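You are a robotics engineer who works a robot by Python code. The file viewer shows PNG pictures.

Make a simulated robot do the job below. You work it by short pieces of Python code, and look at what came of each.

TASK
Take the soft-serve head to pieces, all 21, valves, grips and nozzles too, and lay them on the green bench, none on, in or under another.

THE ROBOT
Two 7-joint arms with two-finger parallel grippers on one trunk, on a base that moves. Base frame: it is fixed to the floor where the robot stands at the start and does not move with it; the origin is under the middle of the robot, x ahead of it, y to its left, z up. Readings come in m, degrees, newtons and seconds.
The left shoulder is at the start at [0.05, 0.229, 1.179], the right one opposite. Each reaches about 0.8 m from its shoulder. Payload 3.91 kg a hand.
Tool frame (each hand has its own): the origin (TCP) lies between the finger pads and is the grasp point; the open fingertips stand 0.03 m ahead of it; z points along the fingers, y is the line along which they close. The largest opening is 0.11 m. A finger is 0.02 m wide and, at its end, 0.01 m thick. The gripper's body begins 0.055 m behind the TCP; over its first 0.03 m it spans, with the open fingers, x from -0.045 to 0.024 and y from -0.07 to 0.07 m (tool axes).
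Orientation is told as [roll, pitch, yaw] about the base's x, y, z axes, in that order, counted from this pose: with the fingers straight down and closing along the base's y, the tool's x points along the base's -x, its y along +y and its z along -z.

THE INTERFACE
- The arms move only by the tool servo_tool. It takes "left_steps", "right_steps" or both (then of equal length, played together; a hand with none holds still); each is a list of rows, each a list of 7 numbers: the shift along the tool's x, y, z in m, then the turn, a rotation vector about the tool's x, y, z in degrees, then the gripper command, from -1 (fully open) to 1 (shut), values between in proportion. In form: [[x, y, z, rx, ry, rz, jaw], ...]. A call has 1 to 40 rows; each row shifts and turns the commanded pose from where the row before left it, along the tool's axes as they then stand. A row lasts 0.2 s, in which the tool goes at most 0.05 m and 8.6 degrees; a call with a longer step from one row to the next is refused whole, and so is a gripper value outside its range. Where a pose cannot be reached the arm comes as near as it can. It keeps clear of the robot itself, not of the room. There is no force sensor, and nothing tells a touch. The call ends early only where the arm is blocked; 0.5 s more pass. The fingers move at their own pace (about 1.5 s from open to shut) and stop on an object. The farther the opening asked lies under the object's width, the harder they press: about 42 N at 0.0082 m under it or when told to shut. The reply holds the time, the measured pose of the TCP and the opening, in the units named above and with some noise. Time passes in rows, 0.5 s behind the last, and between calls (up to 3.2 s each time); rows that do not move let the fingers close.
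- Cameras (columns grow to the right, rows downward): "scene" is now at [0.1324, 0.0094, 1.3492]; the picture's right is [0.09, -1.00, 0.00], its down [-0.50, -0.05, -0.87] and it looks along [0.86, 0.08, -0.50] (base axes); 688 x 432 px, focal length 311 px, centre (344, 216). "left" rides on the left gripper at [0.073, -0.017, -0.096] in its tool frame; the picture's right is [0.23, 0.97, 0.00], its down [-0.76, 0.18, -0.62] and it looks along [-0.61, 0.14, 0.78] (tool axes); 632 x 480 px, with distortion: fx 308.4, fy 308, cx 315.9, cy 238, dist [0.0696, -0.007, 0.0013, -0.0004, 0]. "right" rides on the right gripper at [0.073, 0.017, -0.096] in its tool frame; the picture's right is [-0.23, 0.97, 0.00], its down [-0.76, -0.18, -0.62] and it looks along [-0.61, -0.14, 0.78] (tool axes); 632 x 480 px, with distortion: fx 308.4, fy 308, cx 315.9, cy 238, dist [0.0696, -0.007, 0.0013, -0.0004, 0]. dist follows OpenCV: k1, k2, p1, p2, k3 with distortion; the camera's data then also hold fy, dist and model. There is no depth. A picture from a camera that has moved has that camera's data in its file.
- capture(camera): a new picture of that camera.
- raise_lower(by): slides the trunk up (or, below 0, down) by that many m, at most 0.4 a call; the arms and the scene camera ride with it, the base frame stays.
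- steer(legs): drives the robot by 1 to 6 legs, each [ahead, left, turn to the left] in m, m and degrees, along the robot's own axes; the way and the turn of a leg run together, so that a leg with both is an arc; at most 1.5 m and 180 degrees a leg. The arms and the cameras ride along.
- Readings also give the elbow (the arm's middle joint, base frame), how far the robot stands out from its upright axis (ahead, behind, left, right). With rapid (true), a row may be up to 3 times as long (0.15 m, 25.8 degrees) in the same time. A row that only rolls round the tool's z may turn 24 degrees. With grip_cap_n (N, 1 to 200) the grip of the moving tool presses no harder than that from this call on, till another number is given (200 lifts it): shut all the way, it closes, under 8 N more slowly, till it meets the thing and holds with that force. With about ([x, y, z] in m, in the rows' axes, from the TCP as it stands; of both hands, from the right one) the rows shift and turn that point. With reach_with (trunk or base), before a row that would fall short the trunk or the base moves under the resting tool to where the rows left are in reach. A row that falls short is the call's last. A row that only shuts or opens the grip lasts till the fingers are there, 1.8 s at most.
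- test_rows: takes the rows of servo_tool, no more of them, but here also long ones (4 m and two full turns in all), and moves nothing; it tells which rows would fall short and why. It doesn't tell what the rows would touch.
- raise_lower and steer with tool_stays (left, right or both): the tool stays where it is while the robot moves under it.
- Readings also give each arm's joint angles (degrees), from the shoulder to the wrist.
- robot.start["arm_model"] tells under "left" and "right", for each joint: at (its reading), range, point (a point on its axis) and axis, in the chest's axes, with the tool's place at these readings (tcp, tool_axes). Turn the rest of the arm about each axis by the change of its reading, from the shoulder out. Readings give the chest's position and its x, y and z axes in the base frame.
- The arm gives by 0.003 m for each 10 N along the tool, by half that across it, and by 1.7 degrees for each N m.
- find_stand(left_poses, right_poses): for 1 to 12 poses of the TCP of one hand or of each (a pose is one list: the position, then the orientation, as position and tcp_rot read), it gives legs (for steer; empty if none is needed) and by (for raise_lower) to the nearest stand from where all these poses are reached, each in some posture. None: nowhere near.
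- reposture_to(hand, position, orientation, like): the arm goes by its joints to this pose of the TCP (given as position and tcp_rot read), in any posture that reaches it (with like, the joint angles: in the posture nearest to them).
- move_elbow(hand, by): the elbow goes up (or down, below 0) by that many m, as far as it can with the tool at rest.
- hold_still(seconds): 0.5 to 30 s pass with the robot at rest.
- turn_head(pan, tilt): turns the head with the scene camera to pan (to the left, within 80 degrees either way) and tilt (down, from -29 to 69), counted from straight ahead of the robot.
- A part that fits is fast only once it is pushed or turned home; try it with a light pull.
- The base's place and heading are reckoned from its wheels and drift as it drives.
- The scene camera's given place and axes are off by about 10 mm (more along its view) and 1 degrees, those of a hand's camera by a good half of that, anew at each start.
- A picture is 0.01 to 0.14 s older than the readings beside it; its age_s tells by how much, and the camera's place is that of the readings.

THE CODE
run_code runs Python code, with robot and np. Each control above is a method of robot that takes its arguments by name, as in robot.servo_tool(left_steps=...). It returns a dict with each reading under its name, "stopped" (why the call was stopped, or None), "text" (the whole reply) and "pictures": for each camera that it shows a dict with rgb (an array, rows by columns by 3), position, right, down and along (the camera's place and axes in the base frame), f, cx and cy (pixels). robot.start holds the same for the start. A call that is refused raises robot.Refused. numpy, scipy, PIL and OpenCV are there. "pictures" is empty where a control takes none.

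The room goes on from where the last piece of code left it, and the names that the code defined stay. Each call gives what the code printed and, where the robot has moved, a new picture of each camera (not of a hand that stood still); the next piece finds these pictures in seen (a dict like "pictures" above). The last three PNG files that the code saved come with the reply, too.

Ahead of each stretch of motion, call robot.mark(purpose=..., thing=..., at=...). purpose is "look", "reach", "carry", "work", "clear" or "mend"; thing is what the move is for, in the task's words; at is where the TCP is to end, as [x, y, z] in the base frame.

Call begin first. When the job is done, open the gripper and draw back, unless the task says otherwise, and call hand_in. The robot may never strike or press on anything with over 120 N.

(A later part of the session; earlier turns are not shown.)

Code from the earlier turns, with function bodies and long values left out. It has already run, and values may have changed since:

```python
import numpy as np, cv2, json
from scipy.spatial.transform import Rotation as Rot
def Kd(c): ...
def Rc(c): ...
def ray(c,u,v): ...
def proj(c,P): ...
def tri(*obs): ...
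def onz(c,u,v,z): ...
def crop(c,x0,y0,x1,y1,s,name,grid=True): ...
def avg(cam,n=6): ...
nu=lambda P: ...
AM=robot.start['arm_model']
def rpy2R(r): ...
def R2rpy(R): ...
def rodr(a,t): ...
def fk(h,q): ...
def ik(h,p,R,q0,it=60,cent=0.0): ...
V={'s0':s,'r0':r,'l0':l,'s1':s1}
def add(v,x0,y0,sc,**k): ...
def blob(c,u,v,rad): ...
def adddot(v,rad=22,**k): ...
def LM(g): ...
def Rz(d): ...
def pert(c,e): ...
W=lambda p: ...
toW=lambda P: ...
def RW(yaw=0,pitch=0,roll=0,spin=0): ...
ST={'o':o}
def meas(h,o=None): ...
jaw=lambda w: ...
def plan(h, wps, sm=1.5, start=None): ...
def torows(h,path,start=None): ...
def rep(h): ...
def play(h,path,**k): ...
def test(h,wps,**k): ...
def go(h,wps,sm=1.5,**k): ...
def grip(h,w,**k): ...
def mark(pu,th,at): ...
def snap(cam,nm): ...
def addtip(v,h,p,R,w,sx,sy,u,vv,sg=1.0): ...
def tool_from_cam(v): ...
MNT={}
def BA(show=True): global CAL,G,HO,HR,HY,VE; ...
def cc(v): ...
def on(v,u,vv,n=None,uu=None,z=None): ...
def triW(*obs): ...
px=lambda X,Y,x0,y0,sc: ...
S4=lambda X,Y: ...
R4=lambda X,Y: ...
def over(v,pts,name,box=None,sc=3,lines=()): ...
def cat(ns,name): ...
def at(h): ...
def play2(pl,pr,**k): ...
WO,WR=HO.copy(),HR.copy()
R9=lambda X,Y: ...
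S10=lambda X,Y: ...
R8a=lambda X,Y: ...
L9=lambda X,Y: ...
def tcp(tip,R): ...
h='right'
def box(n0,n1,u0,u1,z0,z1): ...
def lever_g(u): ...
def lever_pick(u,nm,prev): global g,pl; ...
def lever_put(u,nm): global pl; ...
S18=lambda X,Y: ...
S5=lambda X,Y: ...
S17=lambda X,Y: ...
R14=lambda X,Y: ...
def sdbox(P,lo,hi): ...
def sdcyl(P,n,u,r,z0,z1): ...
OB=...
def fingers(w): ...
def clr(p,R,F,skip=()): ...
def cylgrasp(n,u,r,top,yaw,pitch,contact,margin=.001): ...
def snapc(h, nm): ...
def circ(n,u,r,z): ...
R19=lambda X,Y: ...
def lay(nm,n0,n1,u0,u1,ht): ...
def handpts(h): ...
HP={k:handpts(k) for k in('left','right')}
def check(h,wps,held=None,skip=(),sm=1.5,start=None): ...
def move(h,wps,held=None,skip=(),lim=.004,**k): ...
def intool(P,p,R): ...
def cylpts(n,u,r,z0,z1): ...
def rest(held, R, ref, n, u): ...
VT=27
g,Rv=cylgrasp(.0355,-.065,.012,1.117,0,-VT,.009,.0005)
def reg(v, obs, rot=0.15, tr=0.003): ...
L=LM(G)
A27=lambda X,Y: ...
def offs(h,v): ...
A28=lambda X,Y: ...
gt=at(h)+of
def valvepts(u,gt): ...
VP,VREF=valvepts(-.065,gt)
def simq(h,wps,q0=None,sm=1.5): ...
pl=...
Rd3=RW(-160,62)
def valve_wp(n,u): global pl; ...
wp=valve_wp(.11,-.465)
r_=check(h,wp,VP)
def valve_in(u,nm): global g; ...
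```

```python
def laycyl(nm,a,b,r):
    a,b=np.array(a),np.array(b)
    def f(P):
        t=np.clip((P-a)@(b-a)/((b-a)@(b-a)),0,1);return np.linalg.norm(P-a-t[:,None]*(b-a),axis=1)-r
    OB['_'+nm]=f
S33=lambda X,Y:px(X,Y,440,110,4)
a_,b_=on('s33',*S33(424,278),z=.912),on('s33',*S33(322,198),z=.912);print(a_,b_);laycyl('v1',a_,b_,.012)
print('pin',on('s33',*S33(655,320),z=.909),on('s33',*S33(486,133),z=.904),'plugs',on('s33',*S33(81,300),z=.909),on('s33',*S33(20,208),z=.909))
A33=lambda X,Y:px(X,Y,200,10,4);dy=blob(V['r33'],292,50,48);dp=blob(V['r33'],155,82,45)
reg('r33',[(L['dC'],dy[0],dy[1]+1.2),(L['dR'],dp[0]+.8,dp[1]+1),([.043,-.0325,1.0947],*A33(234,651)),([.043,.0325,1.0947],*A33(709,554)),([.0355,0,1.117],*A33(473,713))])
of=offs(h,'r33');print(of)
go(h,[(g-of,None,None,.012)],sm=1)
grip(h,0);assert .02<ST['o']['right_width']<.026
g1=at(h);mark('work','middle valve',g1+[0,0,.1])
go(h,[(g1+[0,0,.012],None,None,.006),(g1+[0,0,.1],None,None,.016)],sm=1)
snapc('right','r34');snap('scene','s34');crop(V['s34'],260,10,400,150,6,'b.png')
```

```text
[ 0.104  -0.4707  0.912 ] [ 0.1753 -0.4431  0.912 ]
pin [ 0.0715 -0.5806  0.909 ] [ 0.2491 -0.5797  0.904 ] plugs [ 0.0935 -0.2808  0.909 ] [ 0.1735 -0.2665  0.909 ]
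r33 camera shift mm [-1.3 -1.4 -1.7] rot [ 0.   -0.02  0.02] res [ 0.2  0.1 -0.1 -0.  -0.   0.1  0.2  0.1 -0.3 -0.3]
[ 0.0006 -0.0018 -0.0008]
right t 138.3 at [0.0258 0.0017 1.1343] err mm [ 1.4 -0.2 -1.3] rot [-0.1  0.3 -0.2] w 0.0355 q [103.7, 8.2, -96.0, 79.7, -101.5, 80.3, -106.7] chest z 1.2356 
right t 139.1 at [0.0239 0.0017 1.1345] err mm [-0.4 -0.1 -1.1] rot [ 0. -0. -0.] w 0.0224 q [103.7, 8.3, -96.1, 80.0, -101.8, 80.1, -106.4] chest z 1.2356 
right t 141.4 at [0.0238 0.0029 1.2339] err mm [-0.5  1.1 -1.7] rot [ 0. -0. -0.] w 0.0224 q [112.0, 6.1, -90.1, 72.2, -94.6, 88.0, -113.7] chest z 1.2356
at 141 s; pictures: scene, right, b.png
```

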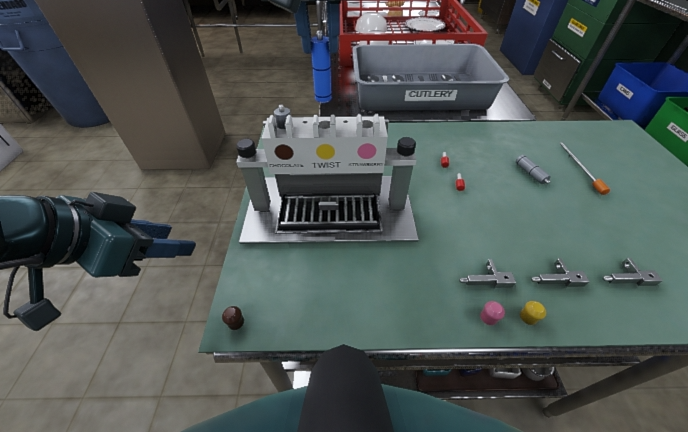

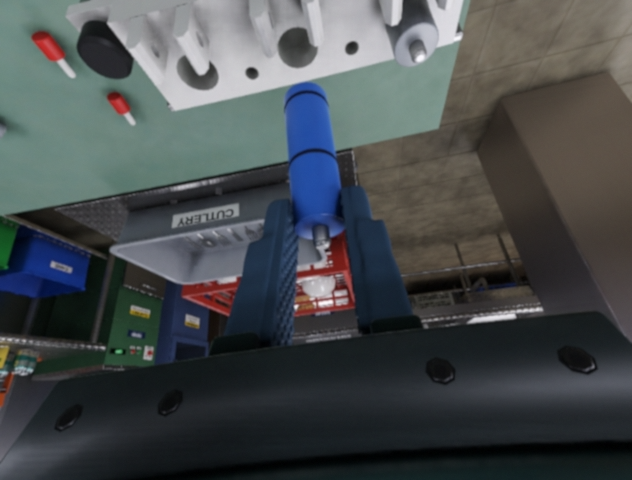

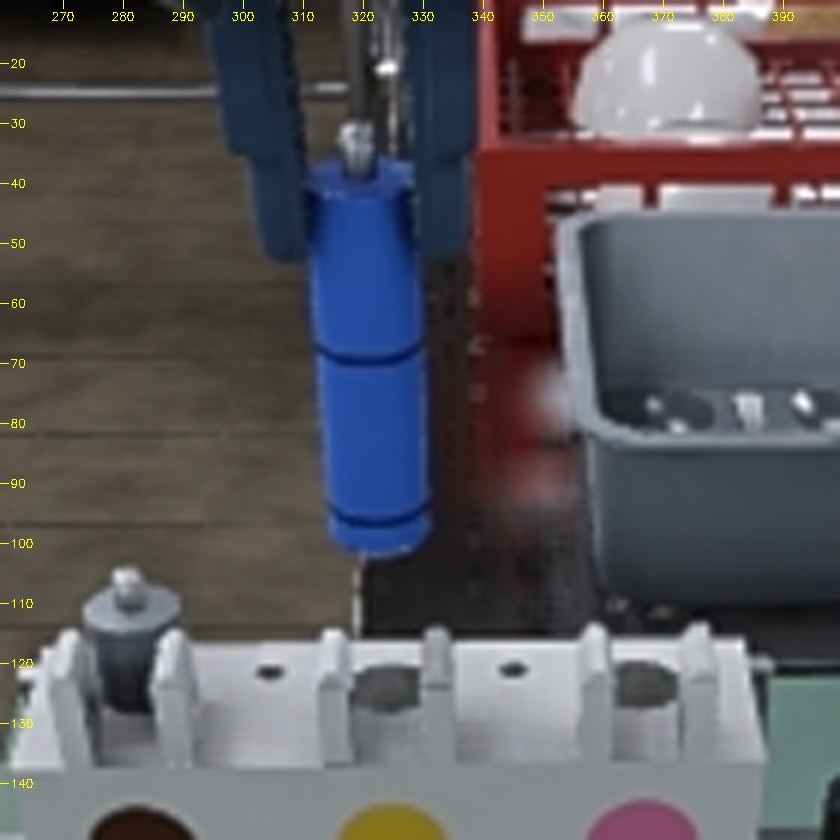

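```python
del OB['valveC']
VP,VREF=valvepts(0,g)
def valve_put(n,u,nm):
    global pl
    pl=rest(VP,Rd3,VREF,n,u)-[0,0,.0003];p=at(h)
    wp=[([0.0,-0.15,1.255],RW(-25,-15),None),(pl+[0,0,.06],Rd3,None),(pl+[0,0,.012],None,None,.03),(pl,None,None,.005)]
    r_=check(h,wp,VP);assert r_['held'][0]>.008 and r_['fing'][0]>.008
    mark('carry',nm,pl);move(h,wp,VP,lim=.007)
    mark('clear',nm,pl+[0,0,0.06]);grip(h,0.029)
valve_put(.10,-.403,'middle valve')
snapc('right','r35')
valve_in(0.065,'left valve')
snapc('right','r36');snap('scene','s36');crop(V['s36'],440,110,688,260,4,'b.png');crop(V['r36'],200,10,460,230,4,'a.png')
```

```text
lowest part/finger -0.0244 -0.0225
clearance {'hand': (0.0102, 'bench', 27), 'fing': (0.0308, '_v1', 27), 'held': (0.0232, 'lugC', 0)} of 28
clearance {'hand': (0.0102, 'bench', 27), 'fing': (0.0308, '_v1', 27), 'held': (0.0232, 'lugC', 0)} of 28
28 rows: every row is in reach
right t 147.3 at [ 0.0762 -0.4138  0.9238] err mm [-0.6 -2.4 -0.3] rot [-0.1  0.1 -0.1] w 0.0224 q [45.4, 61.1, -67.2, 75.1, -61.9, 9.1, -46.9] chest z 1.2406 
right t 147.9 at [ 0.0765 -0.4137  0.9235] err mm [-0.4 -2.3 -0.6] rot [-0.   0.1 -0. ] w 0.0295 q [45.4, 61.0, -67.2, 75.0, -61.9, 9.2, -47.0] chest z 1.2406 
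clearance {'hand': (0.0171, 'bench', 0), 'fing': (0.0089, 'lugL', 27), 'held': (9,)} of 28
28 rows: every row is in reach
right t 154.4 at [0.023  0.0652 1.1578] err mm [ 1.1 -0.8  1. ] rot [-0.3 -0.2 -0.4] w 0.0354 q [105.4, -3.8, -95.3, 67.5, -99.3, 81.7, -107.2] chest z 1.2386
at 154 s; pictures: scene, right, b.png, a.png
```

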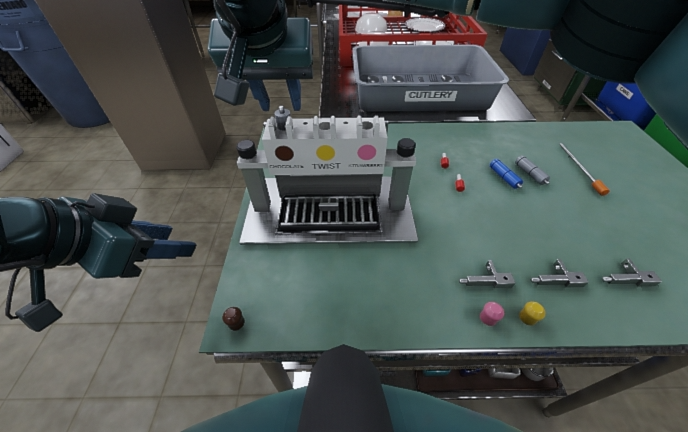

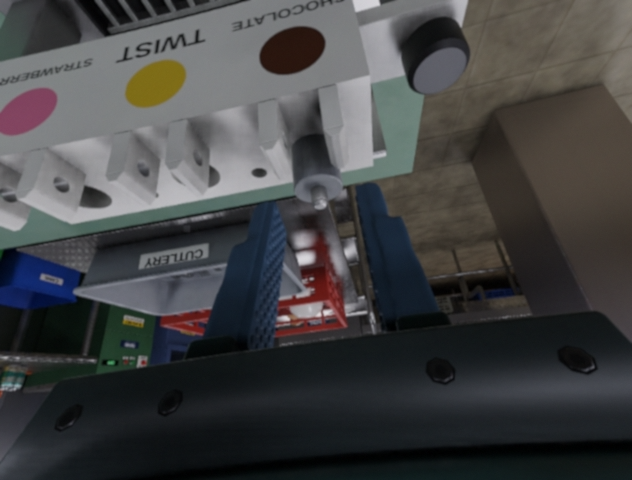

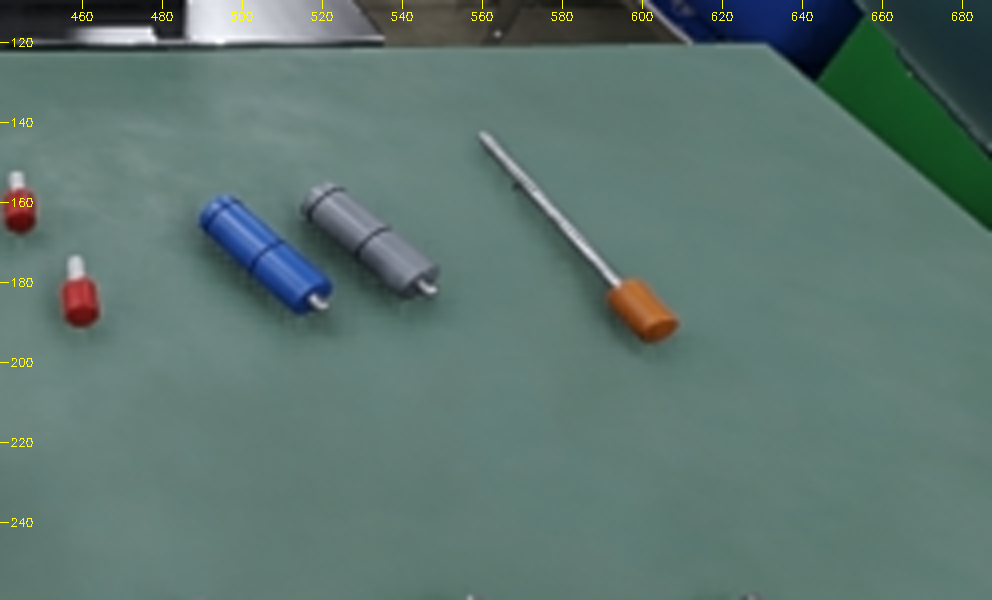

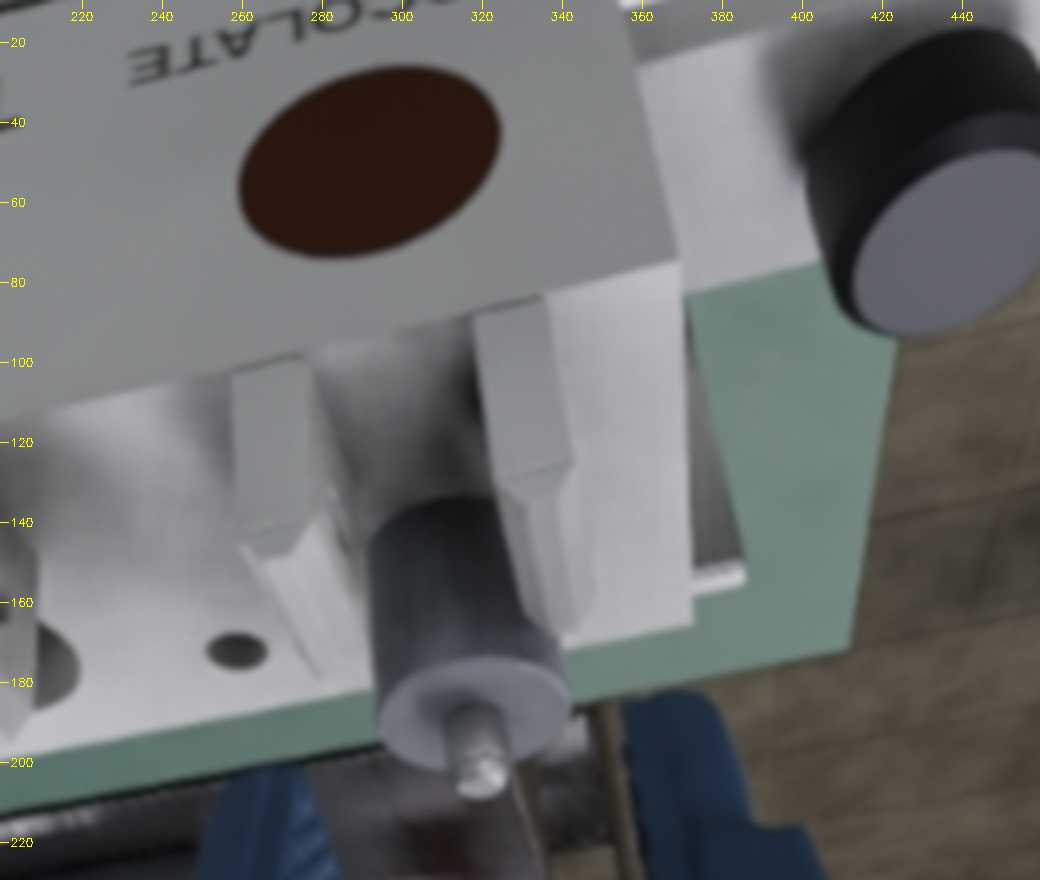

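```python
a_,b_=on('s36',*S33(315,293),z=.912),on('s36',*S33(218,212),z=.912);print(a_,b_);laycyl('v2',a_,b_,.012)
go(h,[(g-of,None,None,.012)],sm=1)
grip(h,0);assert .02<ST['o']['right_width']<.026
g1=at(h);mark('work','left valve',g1+[0,0,.1])
go(h,[(g1+[0,0,.012],None,None,.006),(g1+[0,0,.1],None,None,.016)],sm=1)
snapc('right','r37');snap('scene','s37');del OB['valveL']
VP,VREF=valvepts(.065,g)
for yaw,n_,u_ in[(-160,.09,-.343),(-155,.085,-.345),(-150,.08,-.35)]:
    R_=RW(yaw,62);p_=rest(VP,R_,VREF,n_,u_)
    wp=[([0.0,-0.15,1.255],RW(-25,-15),None),(p_+[0,0,.06],R_,None),(p_+[0,0,.012],None,None,.03),(p_,None,None,.005)]
    check(h,wp,VP);print(simq(h,wp)[-10::2])
crop(V['l11'],150,215,300,275,8,'a.png')
```

```text
[ 0.0955 -0.4085  0.912 ] [ 0.1663 -0.3799  0.912 ]
right t 155.4 at [0.0253 0.0655 1.1345] err mm [ 0.9 -1.3 -1.1] rot [-0.2 -0.2 -0.3] w 0.0354 q [103.5, -3.8, -96.7, 67.8, -100.7, 79.9, -106.2] chest z 1.2386 
right t 156.2 at [0.0254 0.0657 1.1343] err mm [ 1.1 -1.1 -1.3] rot [ 0.  -0.2  0.2] w 0.0219 q [103.5, -3.6, -96.7, 68.0, -100.7, 79.6, -106.7] chest z 1.2386 
right t 158.5 at [0.0248 0.0666 1.2348] err mm [ 0.5 -0.2 -0.8] rot [-0.1 -0.2  0.1] w 0.0219 q [111.9, -5.9, -90.6, 59.5, -94.5, 87.4, -114.5] chest z 1.2386 
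lowest part/finger -0.0244 -0.0225
clearance {'hand': (0.0105, 'bench', 29), 'fing': (0.0297, '_v2', 29), 'held': (0.0226, 'lugL', 0)} of 30
[[  77.       66.      -87.       97.      -95.       30.      -23.        0.0281]
 [  71.       66.      -88.       95.     -106.       19.       -3.        0.1363]
 [  58.       65.      -78.       92.     -130.       14.       27.        0.1575]
 [  49.       61.      -72.       87.     -140.       10.       34.        0.0025]
 [  47.       60.      -71.       85.     -141.        9.       34.        0.0553]]
lowest part/finger -0.0244 -0.0225
clearance {'hand': (0.0105, 'bench', 28), 'fing': (0.0283, '_v2', 28), 'held': (0.0193, '_plug2', 27)} of 29
[[  77.       66.      -86.       95.      -84.       33.      -37.        0.006 ]
 [  72.       67.      -87.       93.      -86.       20.      -26.        0.0361]
 [  68.       67.      -90.       90.      -95.        8.       -6.        0.1182]
 [  69.       63.     -100.       85.      -95.       -1.       -3.        0.1835]
 [  70.       61.     -104.       83.      -98.       -4.        1.        0.085 ]]
lowest part/finger -0.0244 -0.0225
clearance {'hand': (0.0105, 'bench', 28), 'fing': (0.0252, '_v2', 28), 'held': (0.0154, '_plug2', 26)} of 29
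[[ 76.      66.     -84.      92.     -75.      36.     -48.       0.0072]
 [ 69.      67.     -84.      90.     -70.      24.     -44.       0.0174]
 [ 61.      67.     -81.      87.     -62.      14.     -44.       0.0668]
 [ 49.      63.     -72.      82.     -53.      12.     -57.       0.0269]
 [ 46.      61.     -69.      80.     -52.      13.     -60.       0.116 ]]
at 158 s; pictures: scene, right, a.png
```

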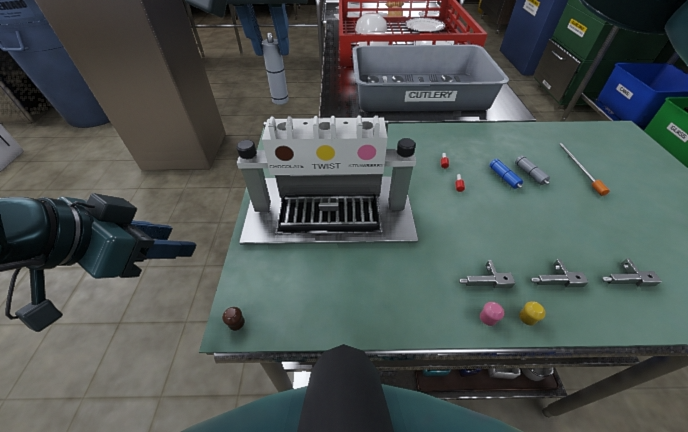

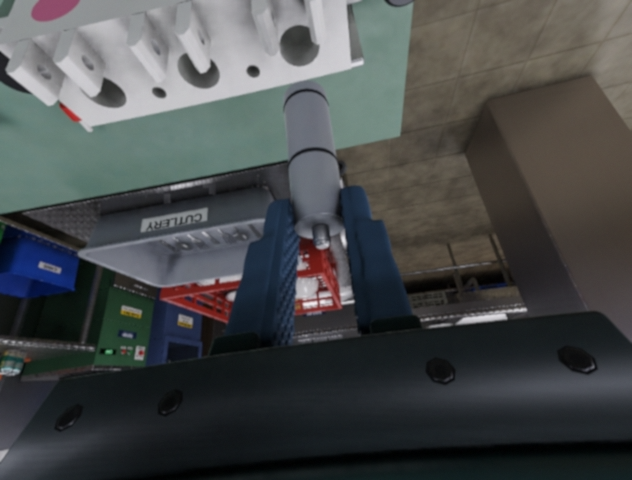

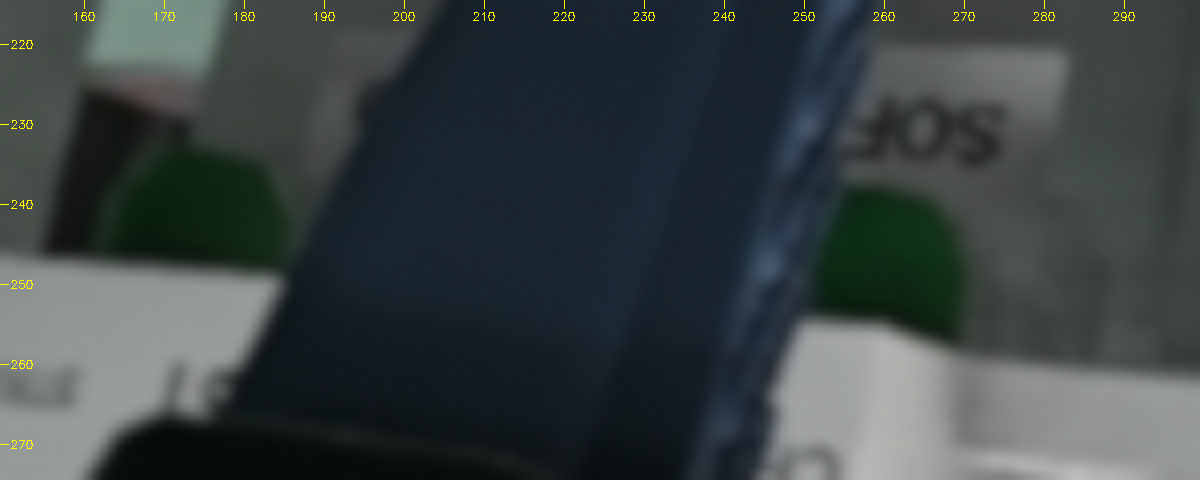

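```python
Rd3=RW(-153,62)
valve_put(.08,-.35,'left valve')
snapc('right','r38')
Lz=lambda X,Y:px(X,Y,150,215,8)
print('nozzle R',[on('l11',*Lz(*p),n=.0355).round(4) for p in [(203,152),(103,240),(288,240),(152,152),(255,168)]])
print('nozzle L',[on('l11',*Lz(*p),n=.0355).round(4) for p in [(885,187),(966,280),(815,270),(935,200)]])
print('face corner check',on('l11',*Lz(888,322),n=0))
```

```text
lowest part/finger -0.0244 -0.0225
clearance {'hand': (0.0102, 'bench', 28), 'fing': (0.0268, '_v2', 28), 'held': (0.0188, '_plug2', 28)} of 29
clearance {'hand': (0.0102, 'bench', 28), 'fing': (0.0268, '_v2', 28), 'held': (0.0188, '_plug2', 28)} of 29
29 rows: every row is in reach
right t 164.6 at [ 0.0579 -0.3616  0.9233] err mm [-0.2 -0.4 -0.8] rot [-0.3 -0.2 -0.1] w 0.0225 q [46.1, 61.7, -70.7, 82.0, -63.6, 8.0, -46.9] chest z 1.2414 
right t 165.2 at [ 0.0581 -0.362   0.9235] err mm [-0.  -0.9 -0.6] rot [ 0.2 -0.2 -0.2] w 0.0293 q [44.8, 61.5, -68.8, 81.8, -62.7, 8.7, -48.2] chest z 1.2414 
nozzle R [array([ 0.0355, -0.0705,  0.9995]), array([ 0.0355, -0.088 ,  1.0151]), array([ 0.0355, -0.0473,  1.013 ]), array([ 0.0355, -0.082 ,  0.9999]), array([ 0.0355, -0.0582,  1.0017])]
nozzle L [array([0.0355, 0.0637, 0.9994]), array([0.0355, 0.08  , 1.0118]), array([0.0355, 0.0545, 1.0119]), array([0.0355, 0.0725, 1.0009])]
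face corner check [0.     0.0944 1.0237]
at 165 s; pictures: scene, right
```

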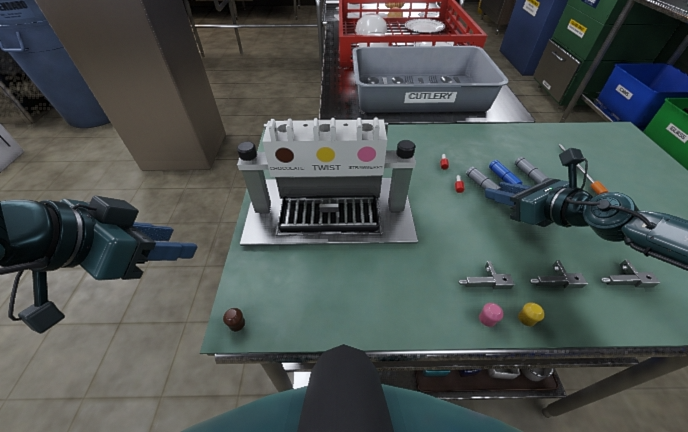

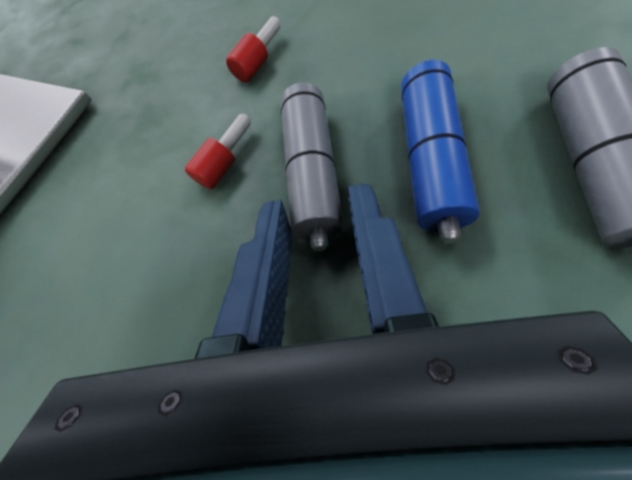

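```python
laycyl('v3',[.073,-.3535,.912],[.141,-.319,.912],.012)
for k,u in zip('RCL',(-.065,0,.065)): OB['noz'+k]=lambda P,u=u:sdcyl(P,.0355,u,.013,1.0,1.03)
Rn=RW(-160,90);zt=Rn[:,2]@WR
def noz_g(u,z=1.0105): return np.array([.0355,u,z])+zt*(.007-.03)
g=noz_g(-.065)
wp=[(pl+[0,0,0.04],None,None,.02),([-0.06,-0.27,1.02],RW(-160,80),0.04),(g-zt*.075,Rn,None),(g-zt*.05,None,None,.025)]
check(h,wp);test(h,wp);print(simq(h,wp))
for u in(-.065,0,.065):
    F=fingers(.04);print(clr(noz_g(u),Rn,F,['nozR','nozC','nozL']),clr(noz_g(u),Rn,F,['body']),clr(noz_g(u),Rn,HP[h]),clr(noz_g(u,.985),Rn,HP[h]))
```

```text
clearance {'hand': (0.0169, 'bench', 0), 'fing': (0.0025, '_v3', 0), 'held': (9,)} of 13
13 rows: every row is in reach
[[  48.       63.      -73.       83.      -65.        8.      -44.        0.0649]
 [  54.       65.      -79.       86.      -67.        7.      -38.        0.1101]
 [  67.       67.      -96.       91.      -73.        1.      -27.        0.0957]
 [  86.       68.     -121.      100.      -57.      -14.      -37.        0.003 ]
 [  89.       70.     -126.      110.      -50.      -25.      -45.        0.0072]
 [  88.       72.     -128.      118.      -49.      -35.      -50.        0.1338]
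 [  86.       70.     -128.      124.      -48.      -45.      -53.        0.0633]
 [  83.       63.     -128.      125.      -47.      -55.      -56.        0.0206]
 [  80.       55.     -126.      124.      -45.      -63.      -58.        0.0239]
 [  77.       47.     -124.      122.      -43.      -70.      -60.        0.0268]
 [  74.       39.     -121.      119.      -42.      -74.      -61.        0.0207]
 [  74.       36.     -120.      115.      -41.      -74.      -61.        0.0035]
 [  74.       35.     -120.      114.      -40.      -73.      -61.        0.1457]]
(np.float64(0.0034999999999999476), 'earR') (np.float64(0.0034999999999999476), 'earR') (np.float64(0.020578525304839317), 'tray') (np.float64(0.0017960244213008625), 'tray')
(np.float64(0.0035000000000001696), 'body') (np.float64(0.006490537283065742), 'wall') (np.float64(0.013854614388504025), 'body') (np.float64(-0.004999999999999893), 'tray')
(np.float64(0.0035000000000001696), 'body') (np.float64(0.0044999999999998375), 'earL') (np.float64(0.013854614388504025), 'body') (np.float64(-0.004999999999999893), 'tray')
at 165 s; pictures: scene
```

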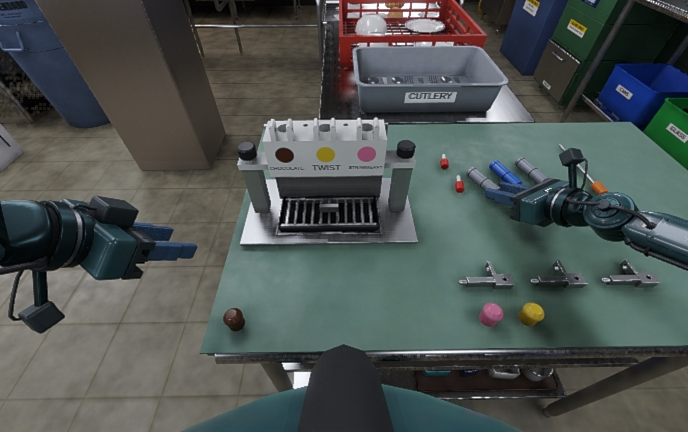

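```python
mark('reach','right nozzle',g)
move(h,wp,lim=.007)
snapc('right','r39');snap('scene','s39');crop(V['r39'],120,40,520,340,3,'a.png')
over('r39',[],'b.png',(200,60,500,260),4,[circ(.0355,u,.013,z) for u in(-.065,0) for z in(1.0,1.01)]+[np.array([[0,-.095,1.0245],[0,.095,1.0245]])])
```

```text
clearance {'hand': (0.0169, 'bench', 0), 'fing': (0.0025, '_v3', 0), 'held': (9,)} of 13
13 rows: every row is in reach
right t 168.6 at [-0.0335 -0.0908  1.0107] err mm [-0.4 -0.8  0.2] rot [ 0.2  0.1 -0.3] w 0.04 q [70.3, 36.9, -114.5, 114.2, -41.2, -70.3, -63.9] chest z 1.2391
at 169 s; pictures: scene, right, a.png, b.png
```

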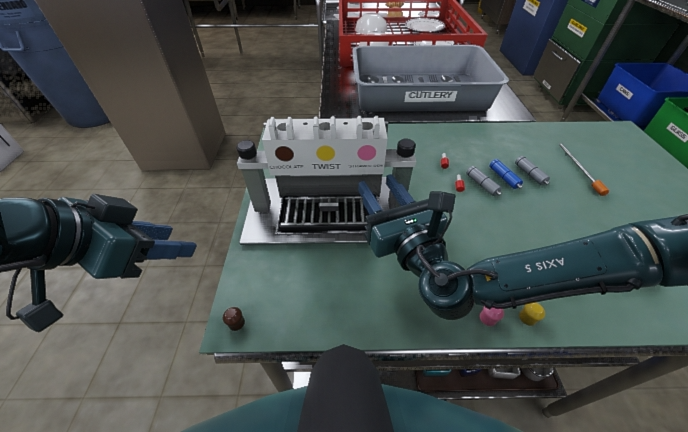

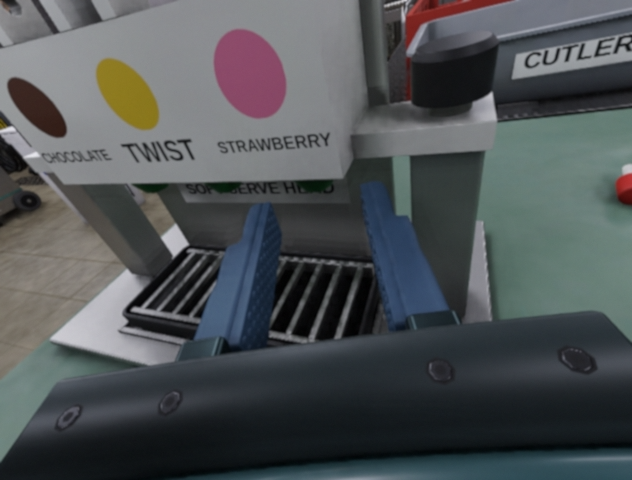

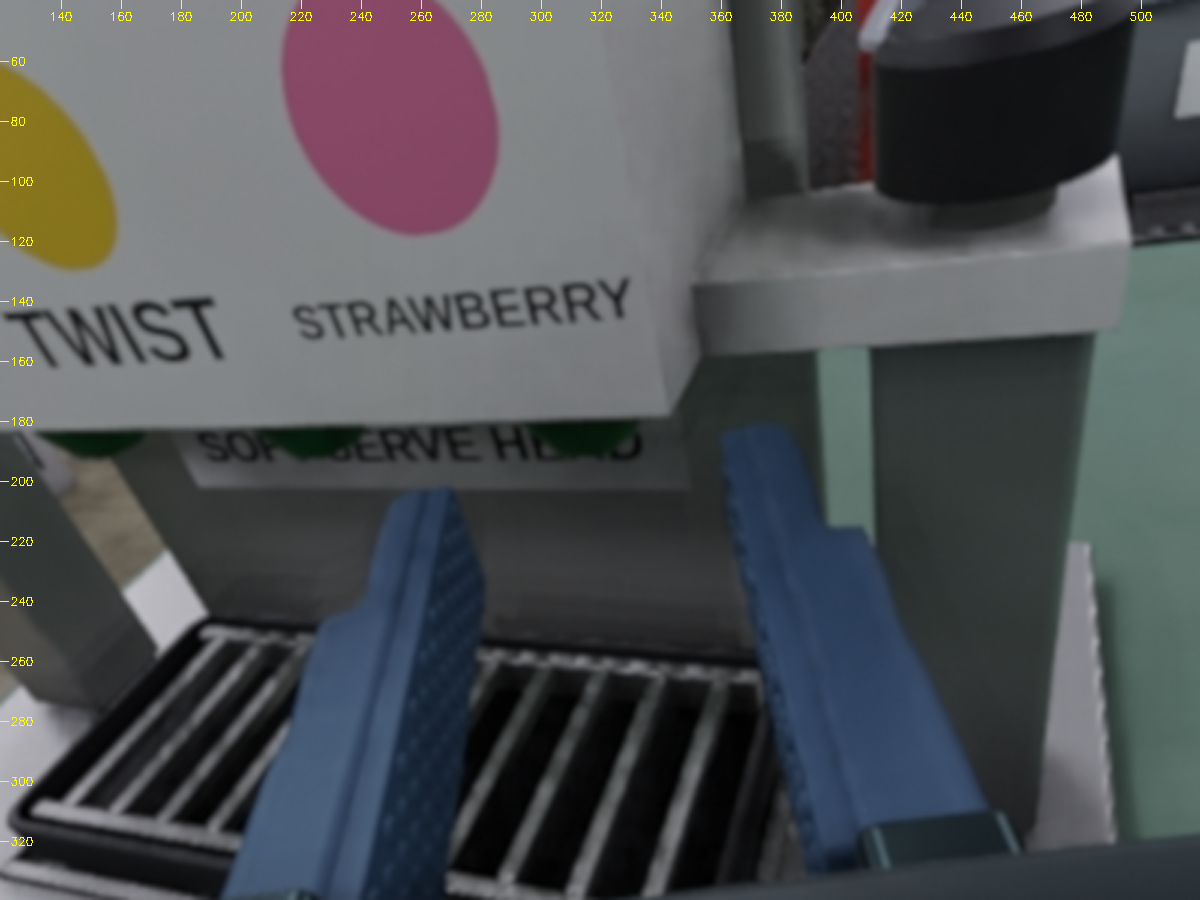

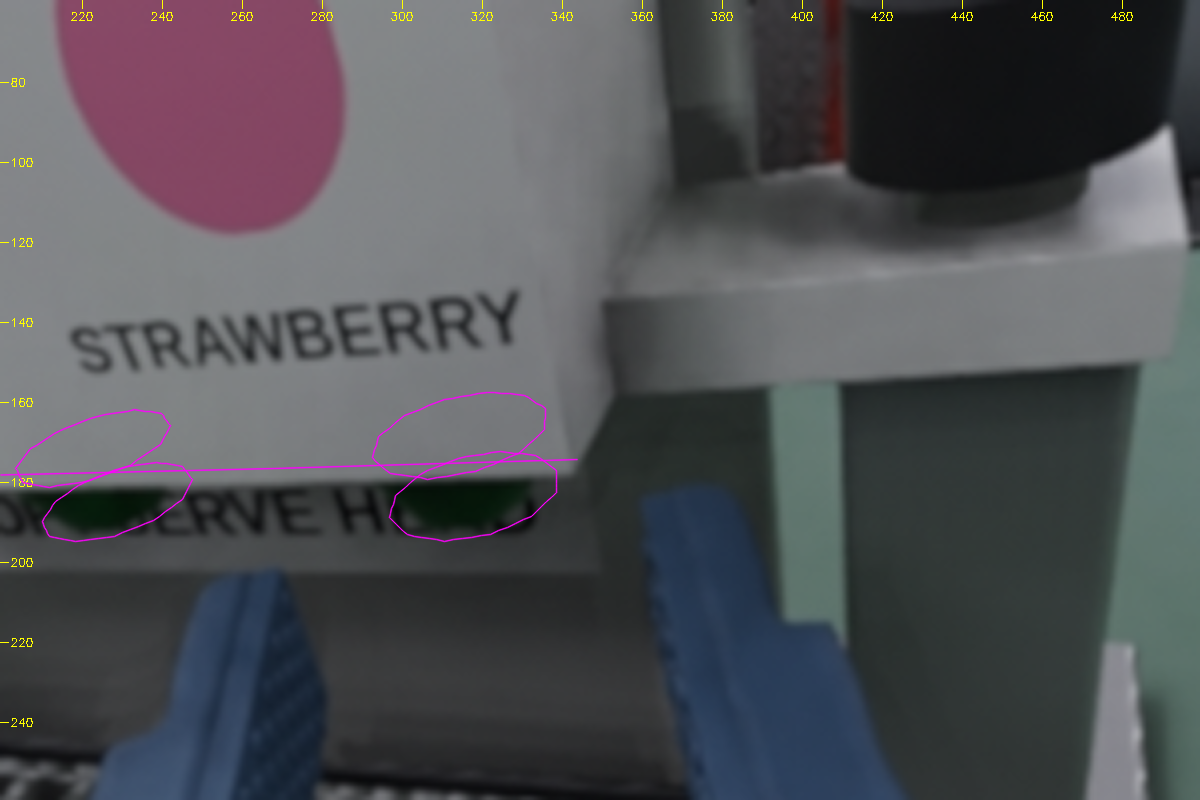

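```python
def blobdot(v,name,rad):
    # centre of a flavour dot, allowing for perspective
    c=cc(v);p=np.array(L[name]);a=np.linspace(0,2*np.pi,60,endpoint=False);q=proj(c,[W(p+[0,.0145*np.cos(t),.0145*np.sin(t)]) for t in a]).astype(np.float32)
    m=cv2.moments(q);cen=np.array([m['m10'],m['m01']])/m['m00'];pc=proj(c,W(p))[0]
    b=np.array(blob(V[v],*cen,rad));return (p,*(b+pc-cen))
A39=lambda X,Y:px(X,Y,120,40,3)
reg('r39',[blobdot('r39','dR',60),blobdot('r39','dC',50),(L['fBR'],*A39(670,415)),(L['fBL'],62.5,184)])
of=offs(h,'r39');print(of)
print('nozzle tips',triW(('r39',*A39(584,441)),('l11',*Lz(203,165))),triW(('r39',*A39(98,443)),('l11',*Lz(880,200))))
print('nut',[on('r39',*A39(*p),n=.0356).round(4) for p in[(876,175),(1122,150),(927,212),(1058,195),(876,55)]],'ear',[on('r39',*A39(*p),n=.018).round(4) for p in[(694,286),(700,356),(1132,240),(1120,326)]])
g=noz_g(-.065)-of
go(h,[(g,None,None,.016)],sm=1)
grip(h,0);print(ST['o']['right_width']);assert .018<ST['o']['right_width']<.03
mark('work','right nozzle',g-[0,0,.008])
go(h,[(g-[0,0,.008],None,None,.004)],sm=1)
snapc('right','r40');snap('left','l40');crop(V['l40'],140,200,300,290,7,'a.png')
```

```text
r39 camera shift mm [ 0.  -0.6  2. ] rot [0.03 0.08 0.1 ] res [ 0.2 -0.4 -0.2 -0.6 -0.4  0.9  0.6  0.2]
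[ 0.0001 -0.0025  0.0004]
nozzle tips (array([ 0.0316, -0.0651,  1.0023]), [array([-0.1, -0.3]), array([-0. , -0.1])]) (array([0.0328, 0.0655, 1.0022]), [array([0.2, 0.4]), array([0. , 0.3])])
nut [array([ 0.0356, -0.1201,  1.0435]), array([ 0.0356, -0.1512,  1.0422]), array([ 0.0356, -0.1273,  1.0373]), array([ 0.0356, -0.1443,  1.0374]), array([ 0.0356, -0.1203,  1.0588])] ear [array([ 0.018 , -0.0959,  1.0364]), array([ 0.018 , -0.0953,  1.0251]), array([ 0.018 , -0.1521,  1.0369]), array([ 0.018 , -0.1523,  1.0256])]
right t 169.9 at [ 0.0147 -0.0724  1.0101] err mm [ 0.9 -2.1 -0. ] rot [ 0.   0.  -0.5] w 0.04 q [71.9, 31.5, -112.3, 104.2, -37.9, -64.9, -61.5] chest z 1.2393 
right t 170.7 at [ 0.0144 -0.0723  1.0102] err mm [ 0.6 -2.   0.1] rot [ 0.2  0.1 -0.3] w 0.0263 q [71.9, 31.5, -112.3, 104.3, -37.9, -64.9, -61.5] chest z 1.2393 
0.0263
right t 171.6 at [ 0.0146 -0.0722  1.0098] err mm [ 0.8 -1.9  7.7] rot [ 0.4 -0.9 -0.2] w 0.0258 q [71.3, 31.2, -112.2, 103.4, -39.4, -65.2, -60.8] chest z 1.2404
at 172 s; pictures: scene, right, a.png
```

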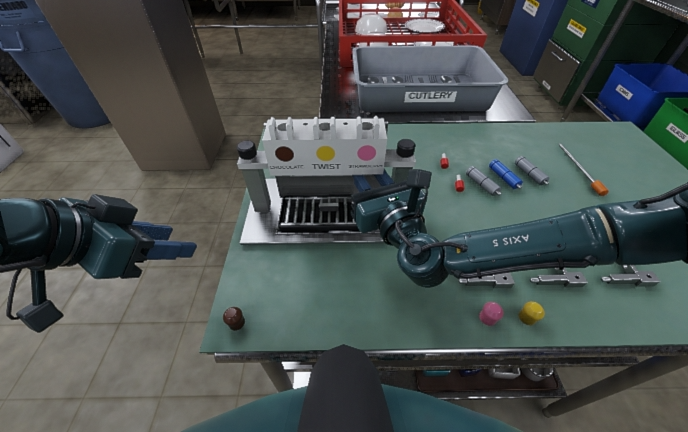

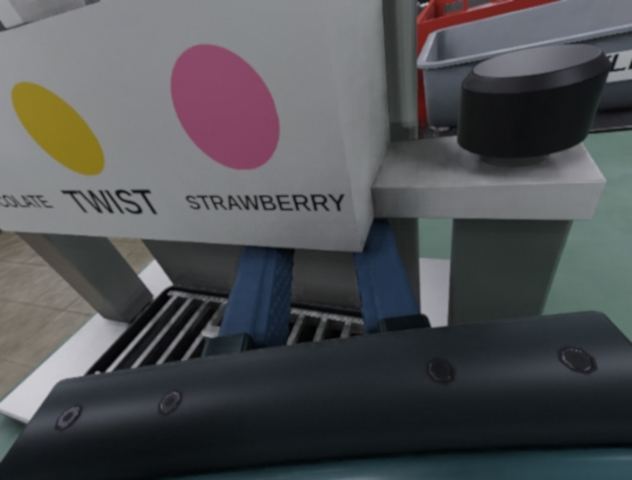

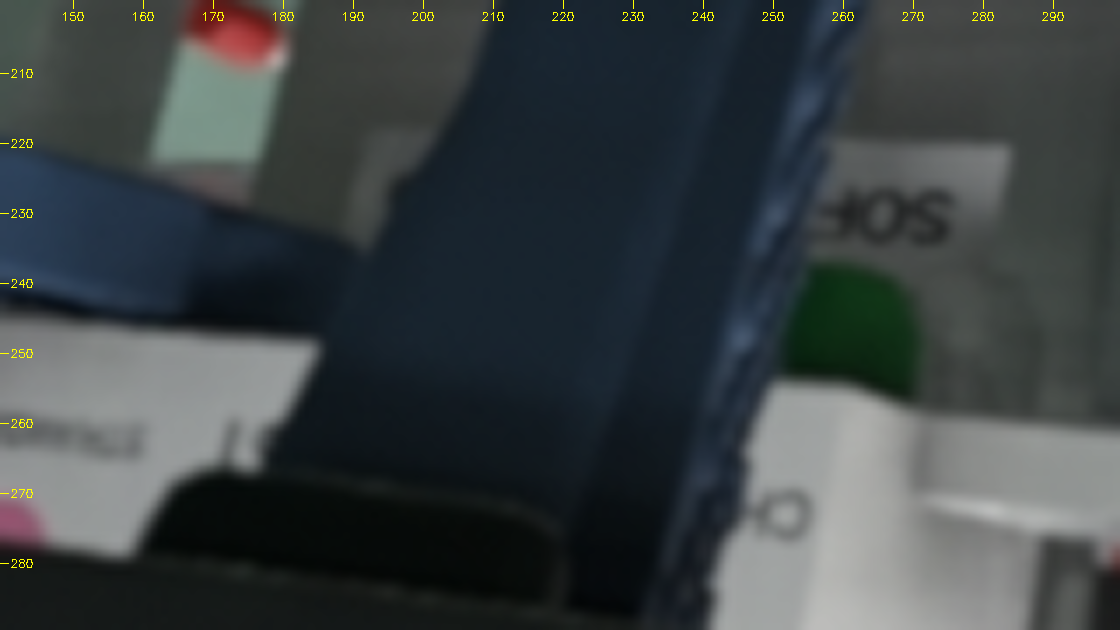

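```python
o=ST['o'];Rch=Rz(o['robot x, y, heading'][2])
qa=np.array([71.9,31.5,-112.3,104.3,-37.9,-64.9,-61.5]);qb=np.array(o['right_joint angles'])
pa,Ra,pts,axs=fk('right',qa);pb,Rb,_,_=fk('right',qb);print('fk move mm',(pb-pa)*1e3,Rot.from_matrix(Rb@Ra.T).as_rotvec(degrees=True))
qc,e=ik('right',pa+[0,0,-.008],Ra,qa);print('cmd',qc.round(2),'give',(qb-qc).round(2))
tip=pa+Ra[:,2]*.023;arm=np.cross(axs,tip-pts)[:,2];print('lever m',arm.round(3),'deg per m',((qb-qc)/arm).round(2))
for nm,q in[('start',AM['right']['at']),('down',[100,26,-100,72,-79,88,-135]),('bench',[86,40,-105,107,-99,74,-111]),('now',qa)]:
    p,R,pts,axs=fk('right',q);J=np.cross(axs,p-pts);print(nm,'z lever^2',(J[:,2]**2).round(3),(J[:,2]**2).sum().round(3),'x',(J[:,0]**2).sum().round(3),'y',(J[:,1]**2).sum().round(3))
snap('scene','s40');crop(V['s40'],300,120,460,260,6,'b.png')
```

```text
fk move mm [ 1.3836  0.0826 -0.9887] [ 0.2536 -0.981  -0.0862]
cmd [  71.03   31.08 -112.61  103.17  -38.95  -64.92  -60.66] give [ 0.27  0.12  0.41  0.23 -0.45 -0.28 -0.14]
lever m [ 0.515 -0.058  0.421  0.075 -0.17  -0.101 -0.   ] deg per m [   0.52   -2.13    0.97    3.      2.67    2.81 8176.26]
start z lever^2 [0.078 0.01  0.01  0.059 0.    0.    0.   ] 0.158 x 0.129 y 0.169
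down z lever^2 [0.257 0.    0.086 0.003 0.    0.    0.   ] 0.346 x 0.12 y 0.345
bench z lever^2 [0.14  0.    0.089 0.001 0.    0.    0.   ] 0.231 x 0.257 y 0.268
now z lever^2 [0.244 0.003 0.163 0.006 0.023 0.008 0.   ] 0.447 x 0.21 y 0.392
at 172 s; pictures: b.png
```

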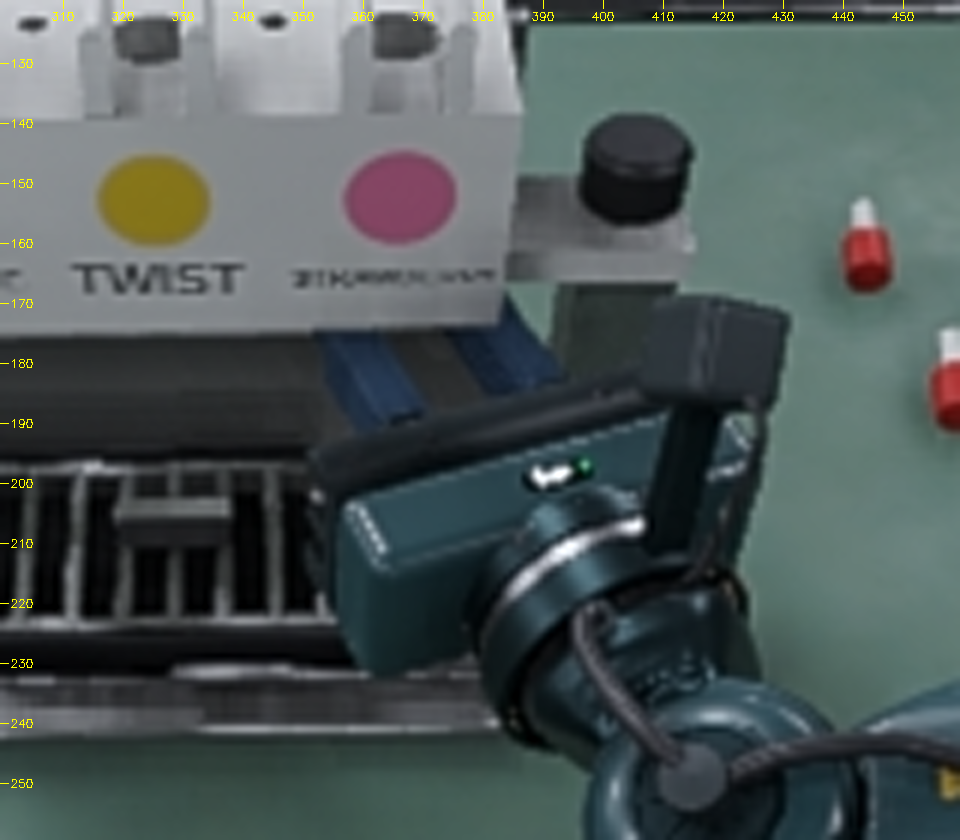

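```python
go(h,[(g-[0,0,.015],None,None,.004)],sm=1)
snapc('right','r41');snap('left','l41');crop(V['l41'],140,200,300,290,7,'a.png')
```

```text
right t 172.3 at [ 0.015  -0.072   1.0101] err mm [ 1.2 -1.6 15. ] rot [ 0.8 -2.  -0.4] w 0.0267 q [70.6, 30.9, -112.1, 102.5, -41.0, -65.5, -60.0] chest z 1.2396
at 172 s; pictures: scene, a.png
```

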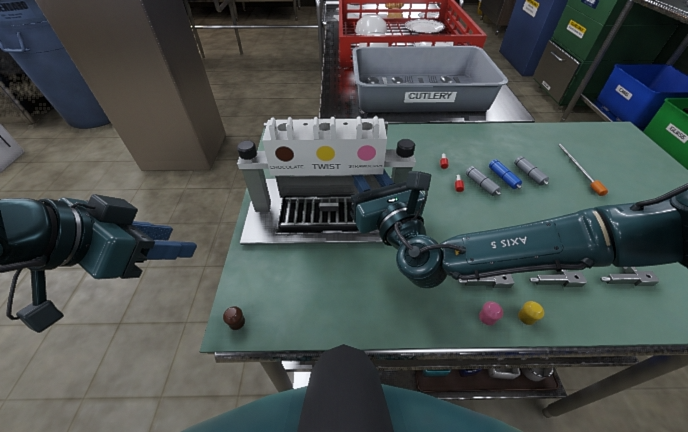

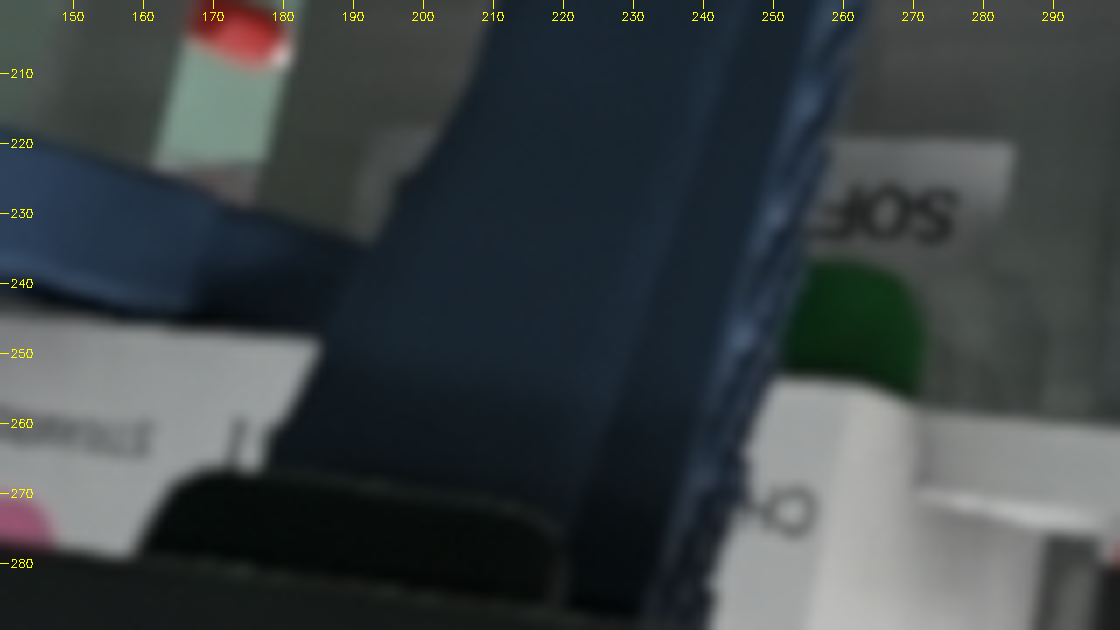

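```python
ax=g+zt*.023
def about(ax,yaw,dz,pitch=90):
    R=RW(yaw,pitch);return (ax+[0,0,dz]-.023*(R[:,2]@WR),R,None,.004,4.)
wp=[about(ax,-160,-.005,89.4)]+[about(ax,y,-.005,89.4) for y in(-170,-180,-190)]
check(h,wp,skip=['nozR']);print(simq(h,wp,sm=1)[::2]);test(h,wp,sm=1)
mark('work','right nozzle',wp[-1][0])
go(h,wp,sm=1)
snapc('right','r42');snap('left','l42');crop(V['l42'],140,200,300,290,7,'a.png')
```

```text
clearance {'hand': (0.0068, 'tray', 0), 'fing': (0.0085, 'body', 11), 'held': (9,)} of 12
[[  70.       31.     -113.      102.      -40.      -64.      -60.        0.1754]
 [  71.       31.     -112.      103.      -38.      -64.      -61.        0.0497]
 [  70.       28.     -111.      103.      -34.      -72.      -65.        0.004 ]
 [  68.       24.     -108.      102.      -30.      -80.      -69.        0.0032]
 [  66.       20.     -106.       99.      -28.      -88.      -71.        0.0027]
 [  64.       16.     -104.       95.      -26.      -95.      -73.        0.0025]]
12 rows: every row is in reach
right t 175.0 at [ 0.0137 -0.0609  1.0089] err mm [ 0.9 -2.4  3.5] rot [-0.2 -0.9 -0.1] w 0.0267 q [64.4, 14.6, -103.4, 94.3, -25.6, -96.9, -73.5] chest z 1.2374
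at 175 s; pictures: scene, right, a.png
```

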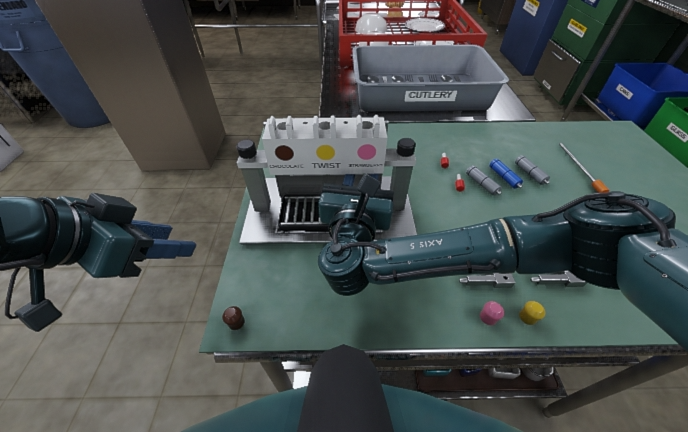

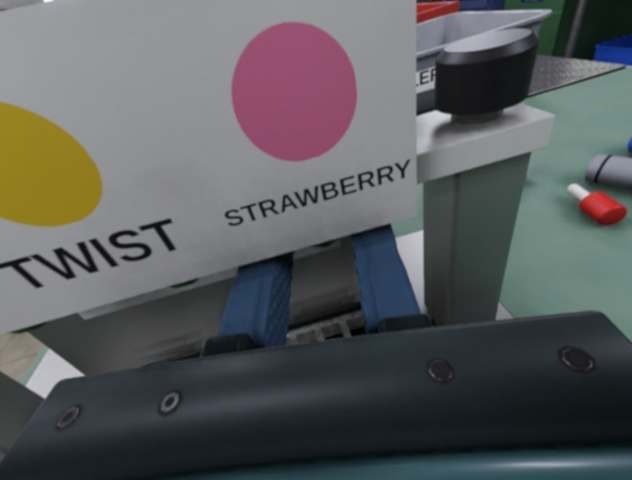

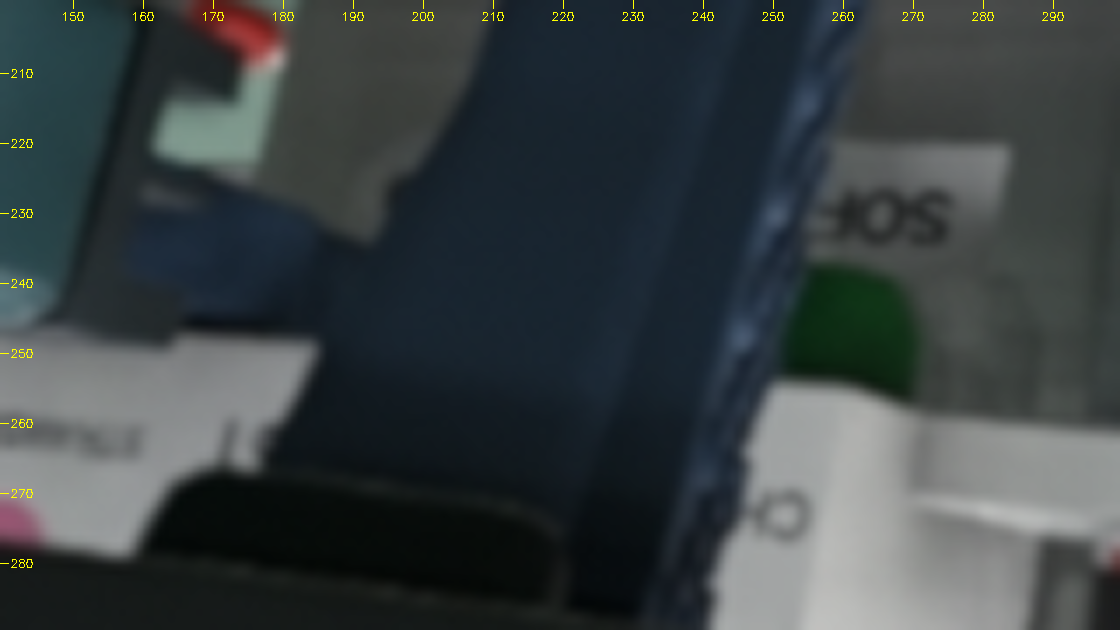

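```python
crop(V['r42'],0,190,440,360,3,'a.png');crop(V['r41'],200,190,440,300,4,'b.png')
for v in('r40','r41'):
    reg(v,[blobdot(v,'dR',85),blobdot(v,'dC',70)],rot=.1,tr=.004)
reg('r42',[blobdot('r42','dR',90),(L['fBR'],415.5,215.5)],rot=.1,tr=.004)
def tipof(h,v,t=(0,0,.023)):
    M=MNT[h][3:].reshape(3,3);tc=Rc(pert(dict(position=np.zeros(3),right=M[:,0],down=M[:,1],along=M[:,2]),CAL[v[0]]));c=cc(v)
    return toW(c['position']+Rc(c)@tc.T@(np.array(t)-MNT[h][:3]-M@CAL[v[0]][:3]))
for v in('r40','r41','r42'):print(v,tipof(h,v))
over('r42',[],'c.png',(130,210,390,310),5,[circ(.0355,u,.008,1.002) for u in(-.065,0)]+[np.array([[0,-.095,1.0245],[0,.03,1.0245]])])
```

```text
r40 camera shift mm [ 1.  -1.2  7.2] rot [ 0.03 -0.03  0.06] res [ 0.1  0.6 -0.1 -0.9]
r41 camera shift mm [ 0.8 -1.4  9.7] rot [ 0.04 -0.05  0.08] res [ 0.2  0.8 -0.2 -1.1]
r42 camera shift mm [-0.8 -1.2  4.4] rot [-0.   -0.01  0.02] res [ 0.2 -0.2 -0.2  0.3]
r40 [ 0.036  -0.0659  1.0107]
r41 [ 0.0366 -0.0651  1.0081]
r42 [ 0.0352 -0.0653  1.0106]
at 175 s; pictures: a.png, b.png, c.png
```

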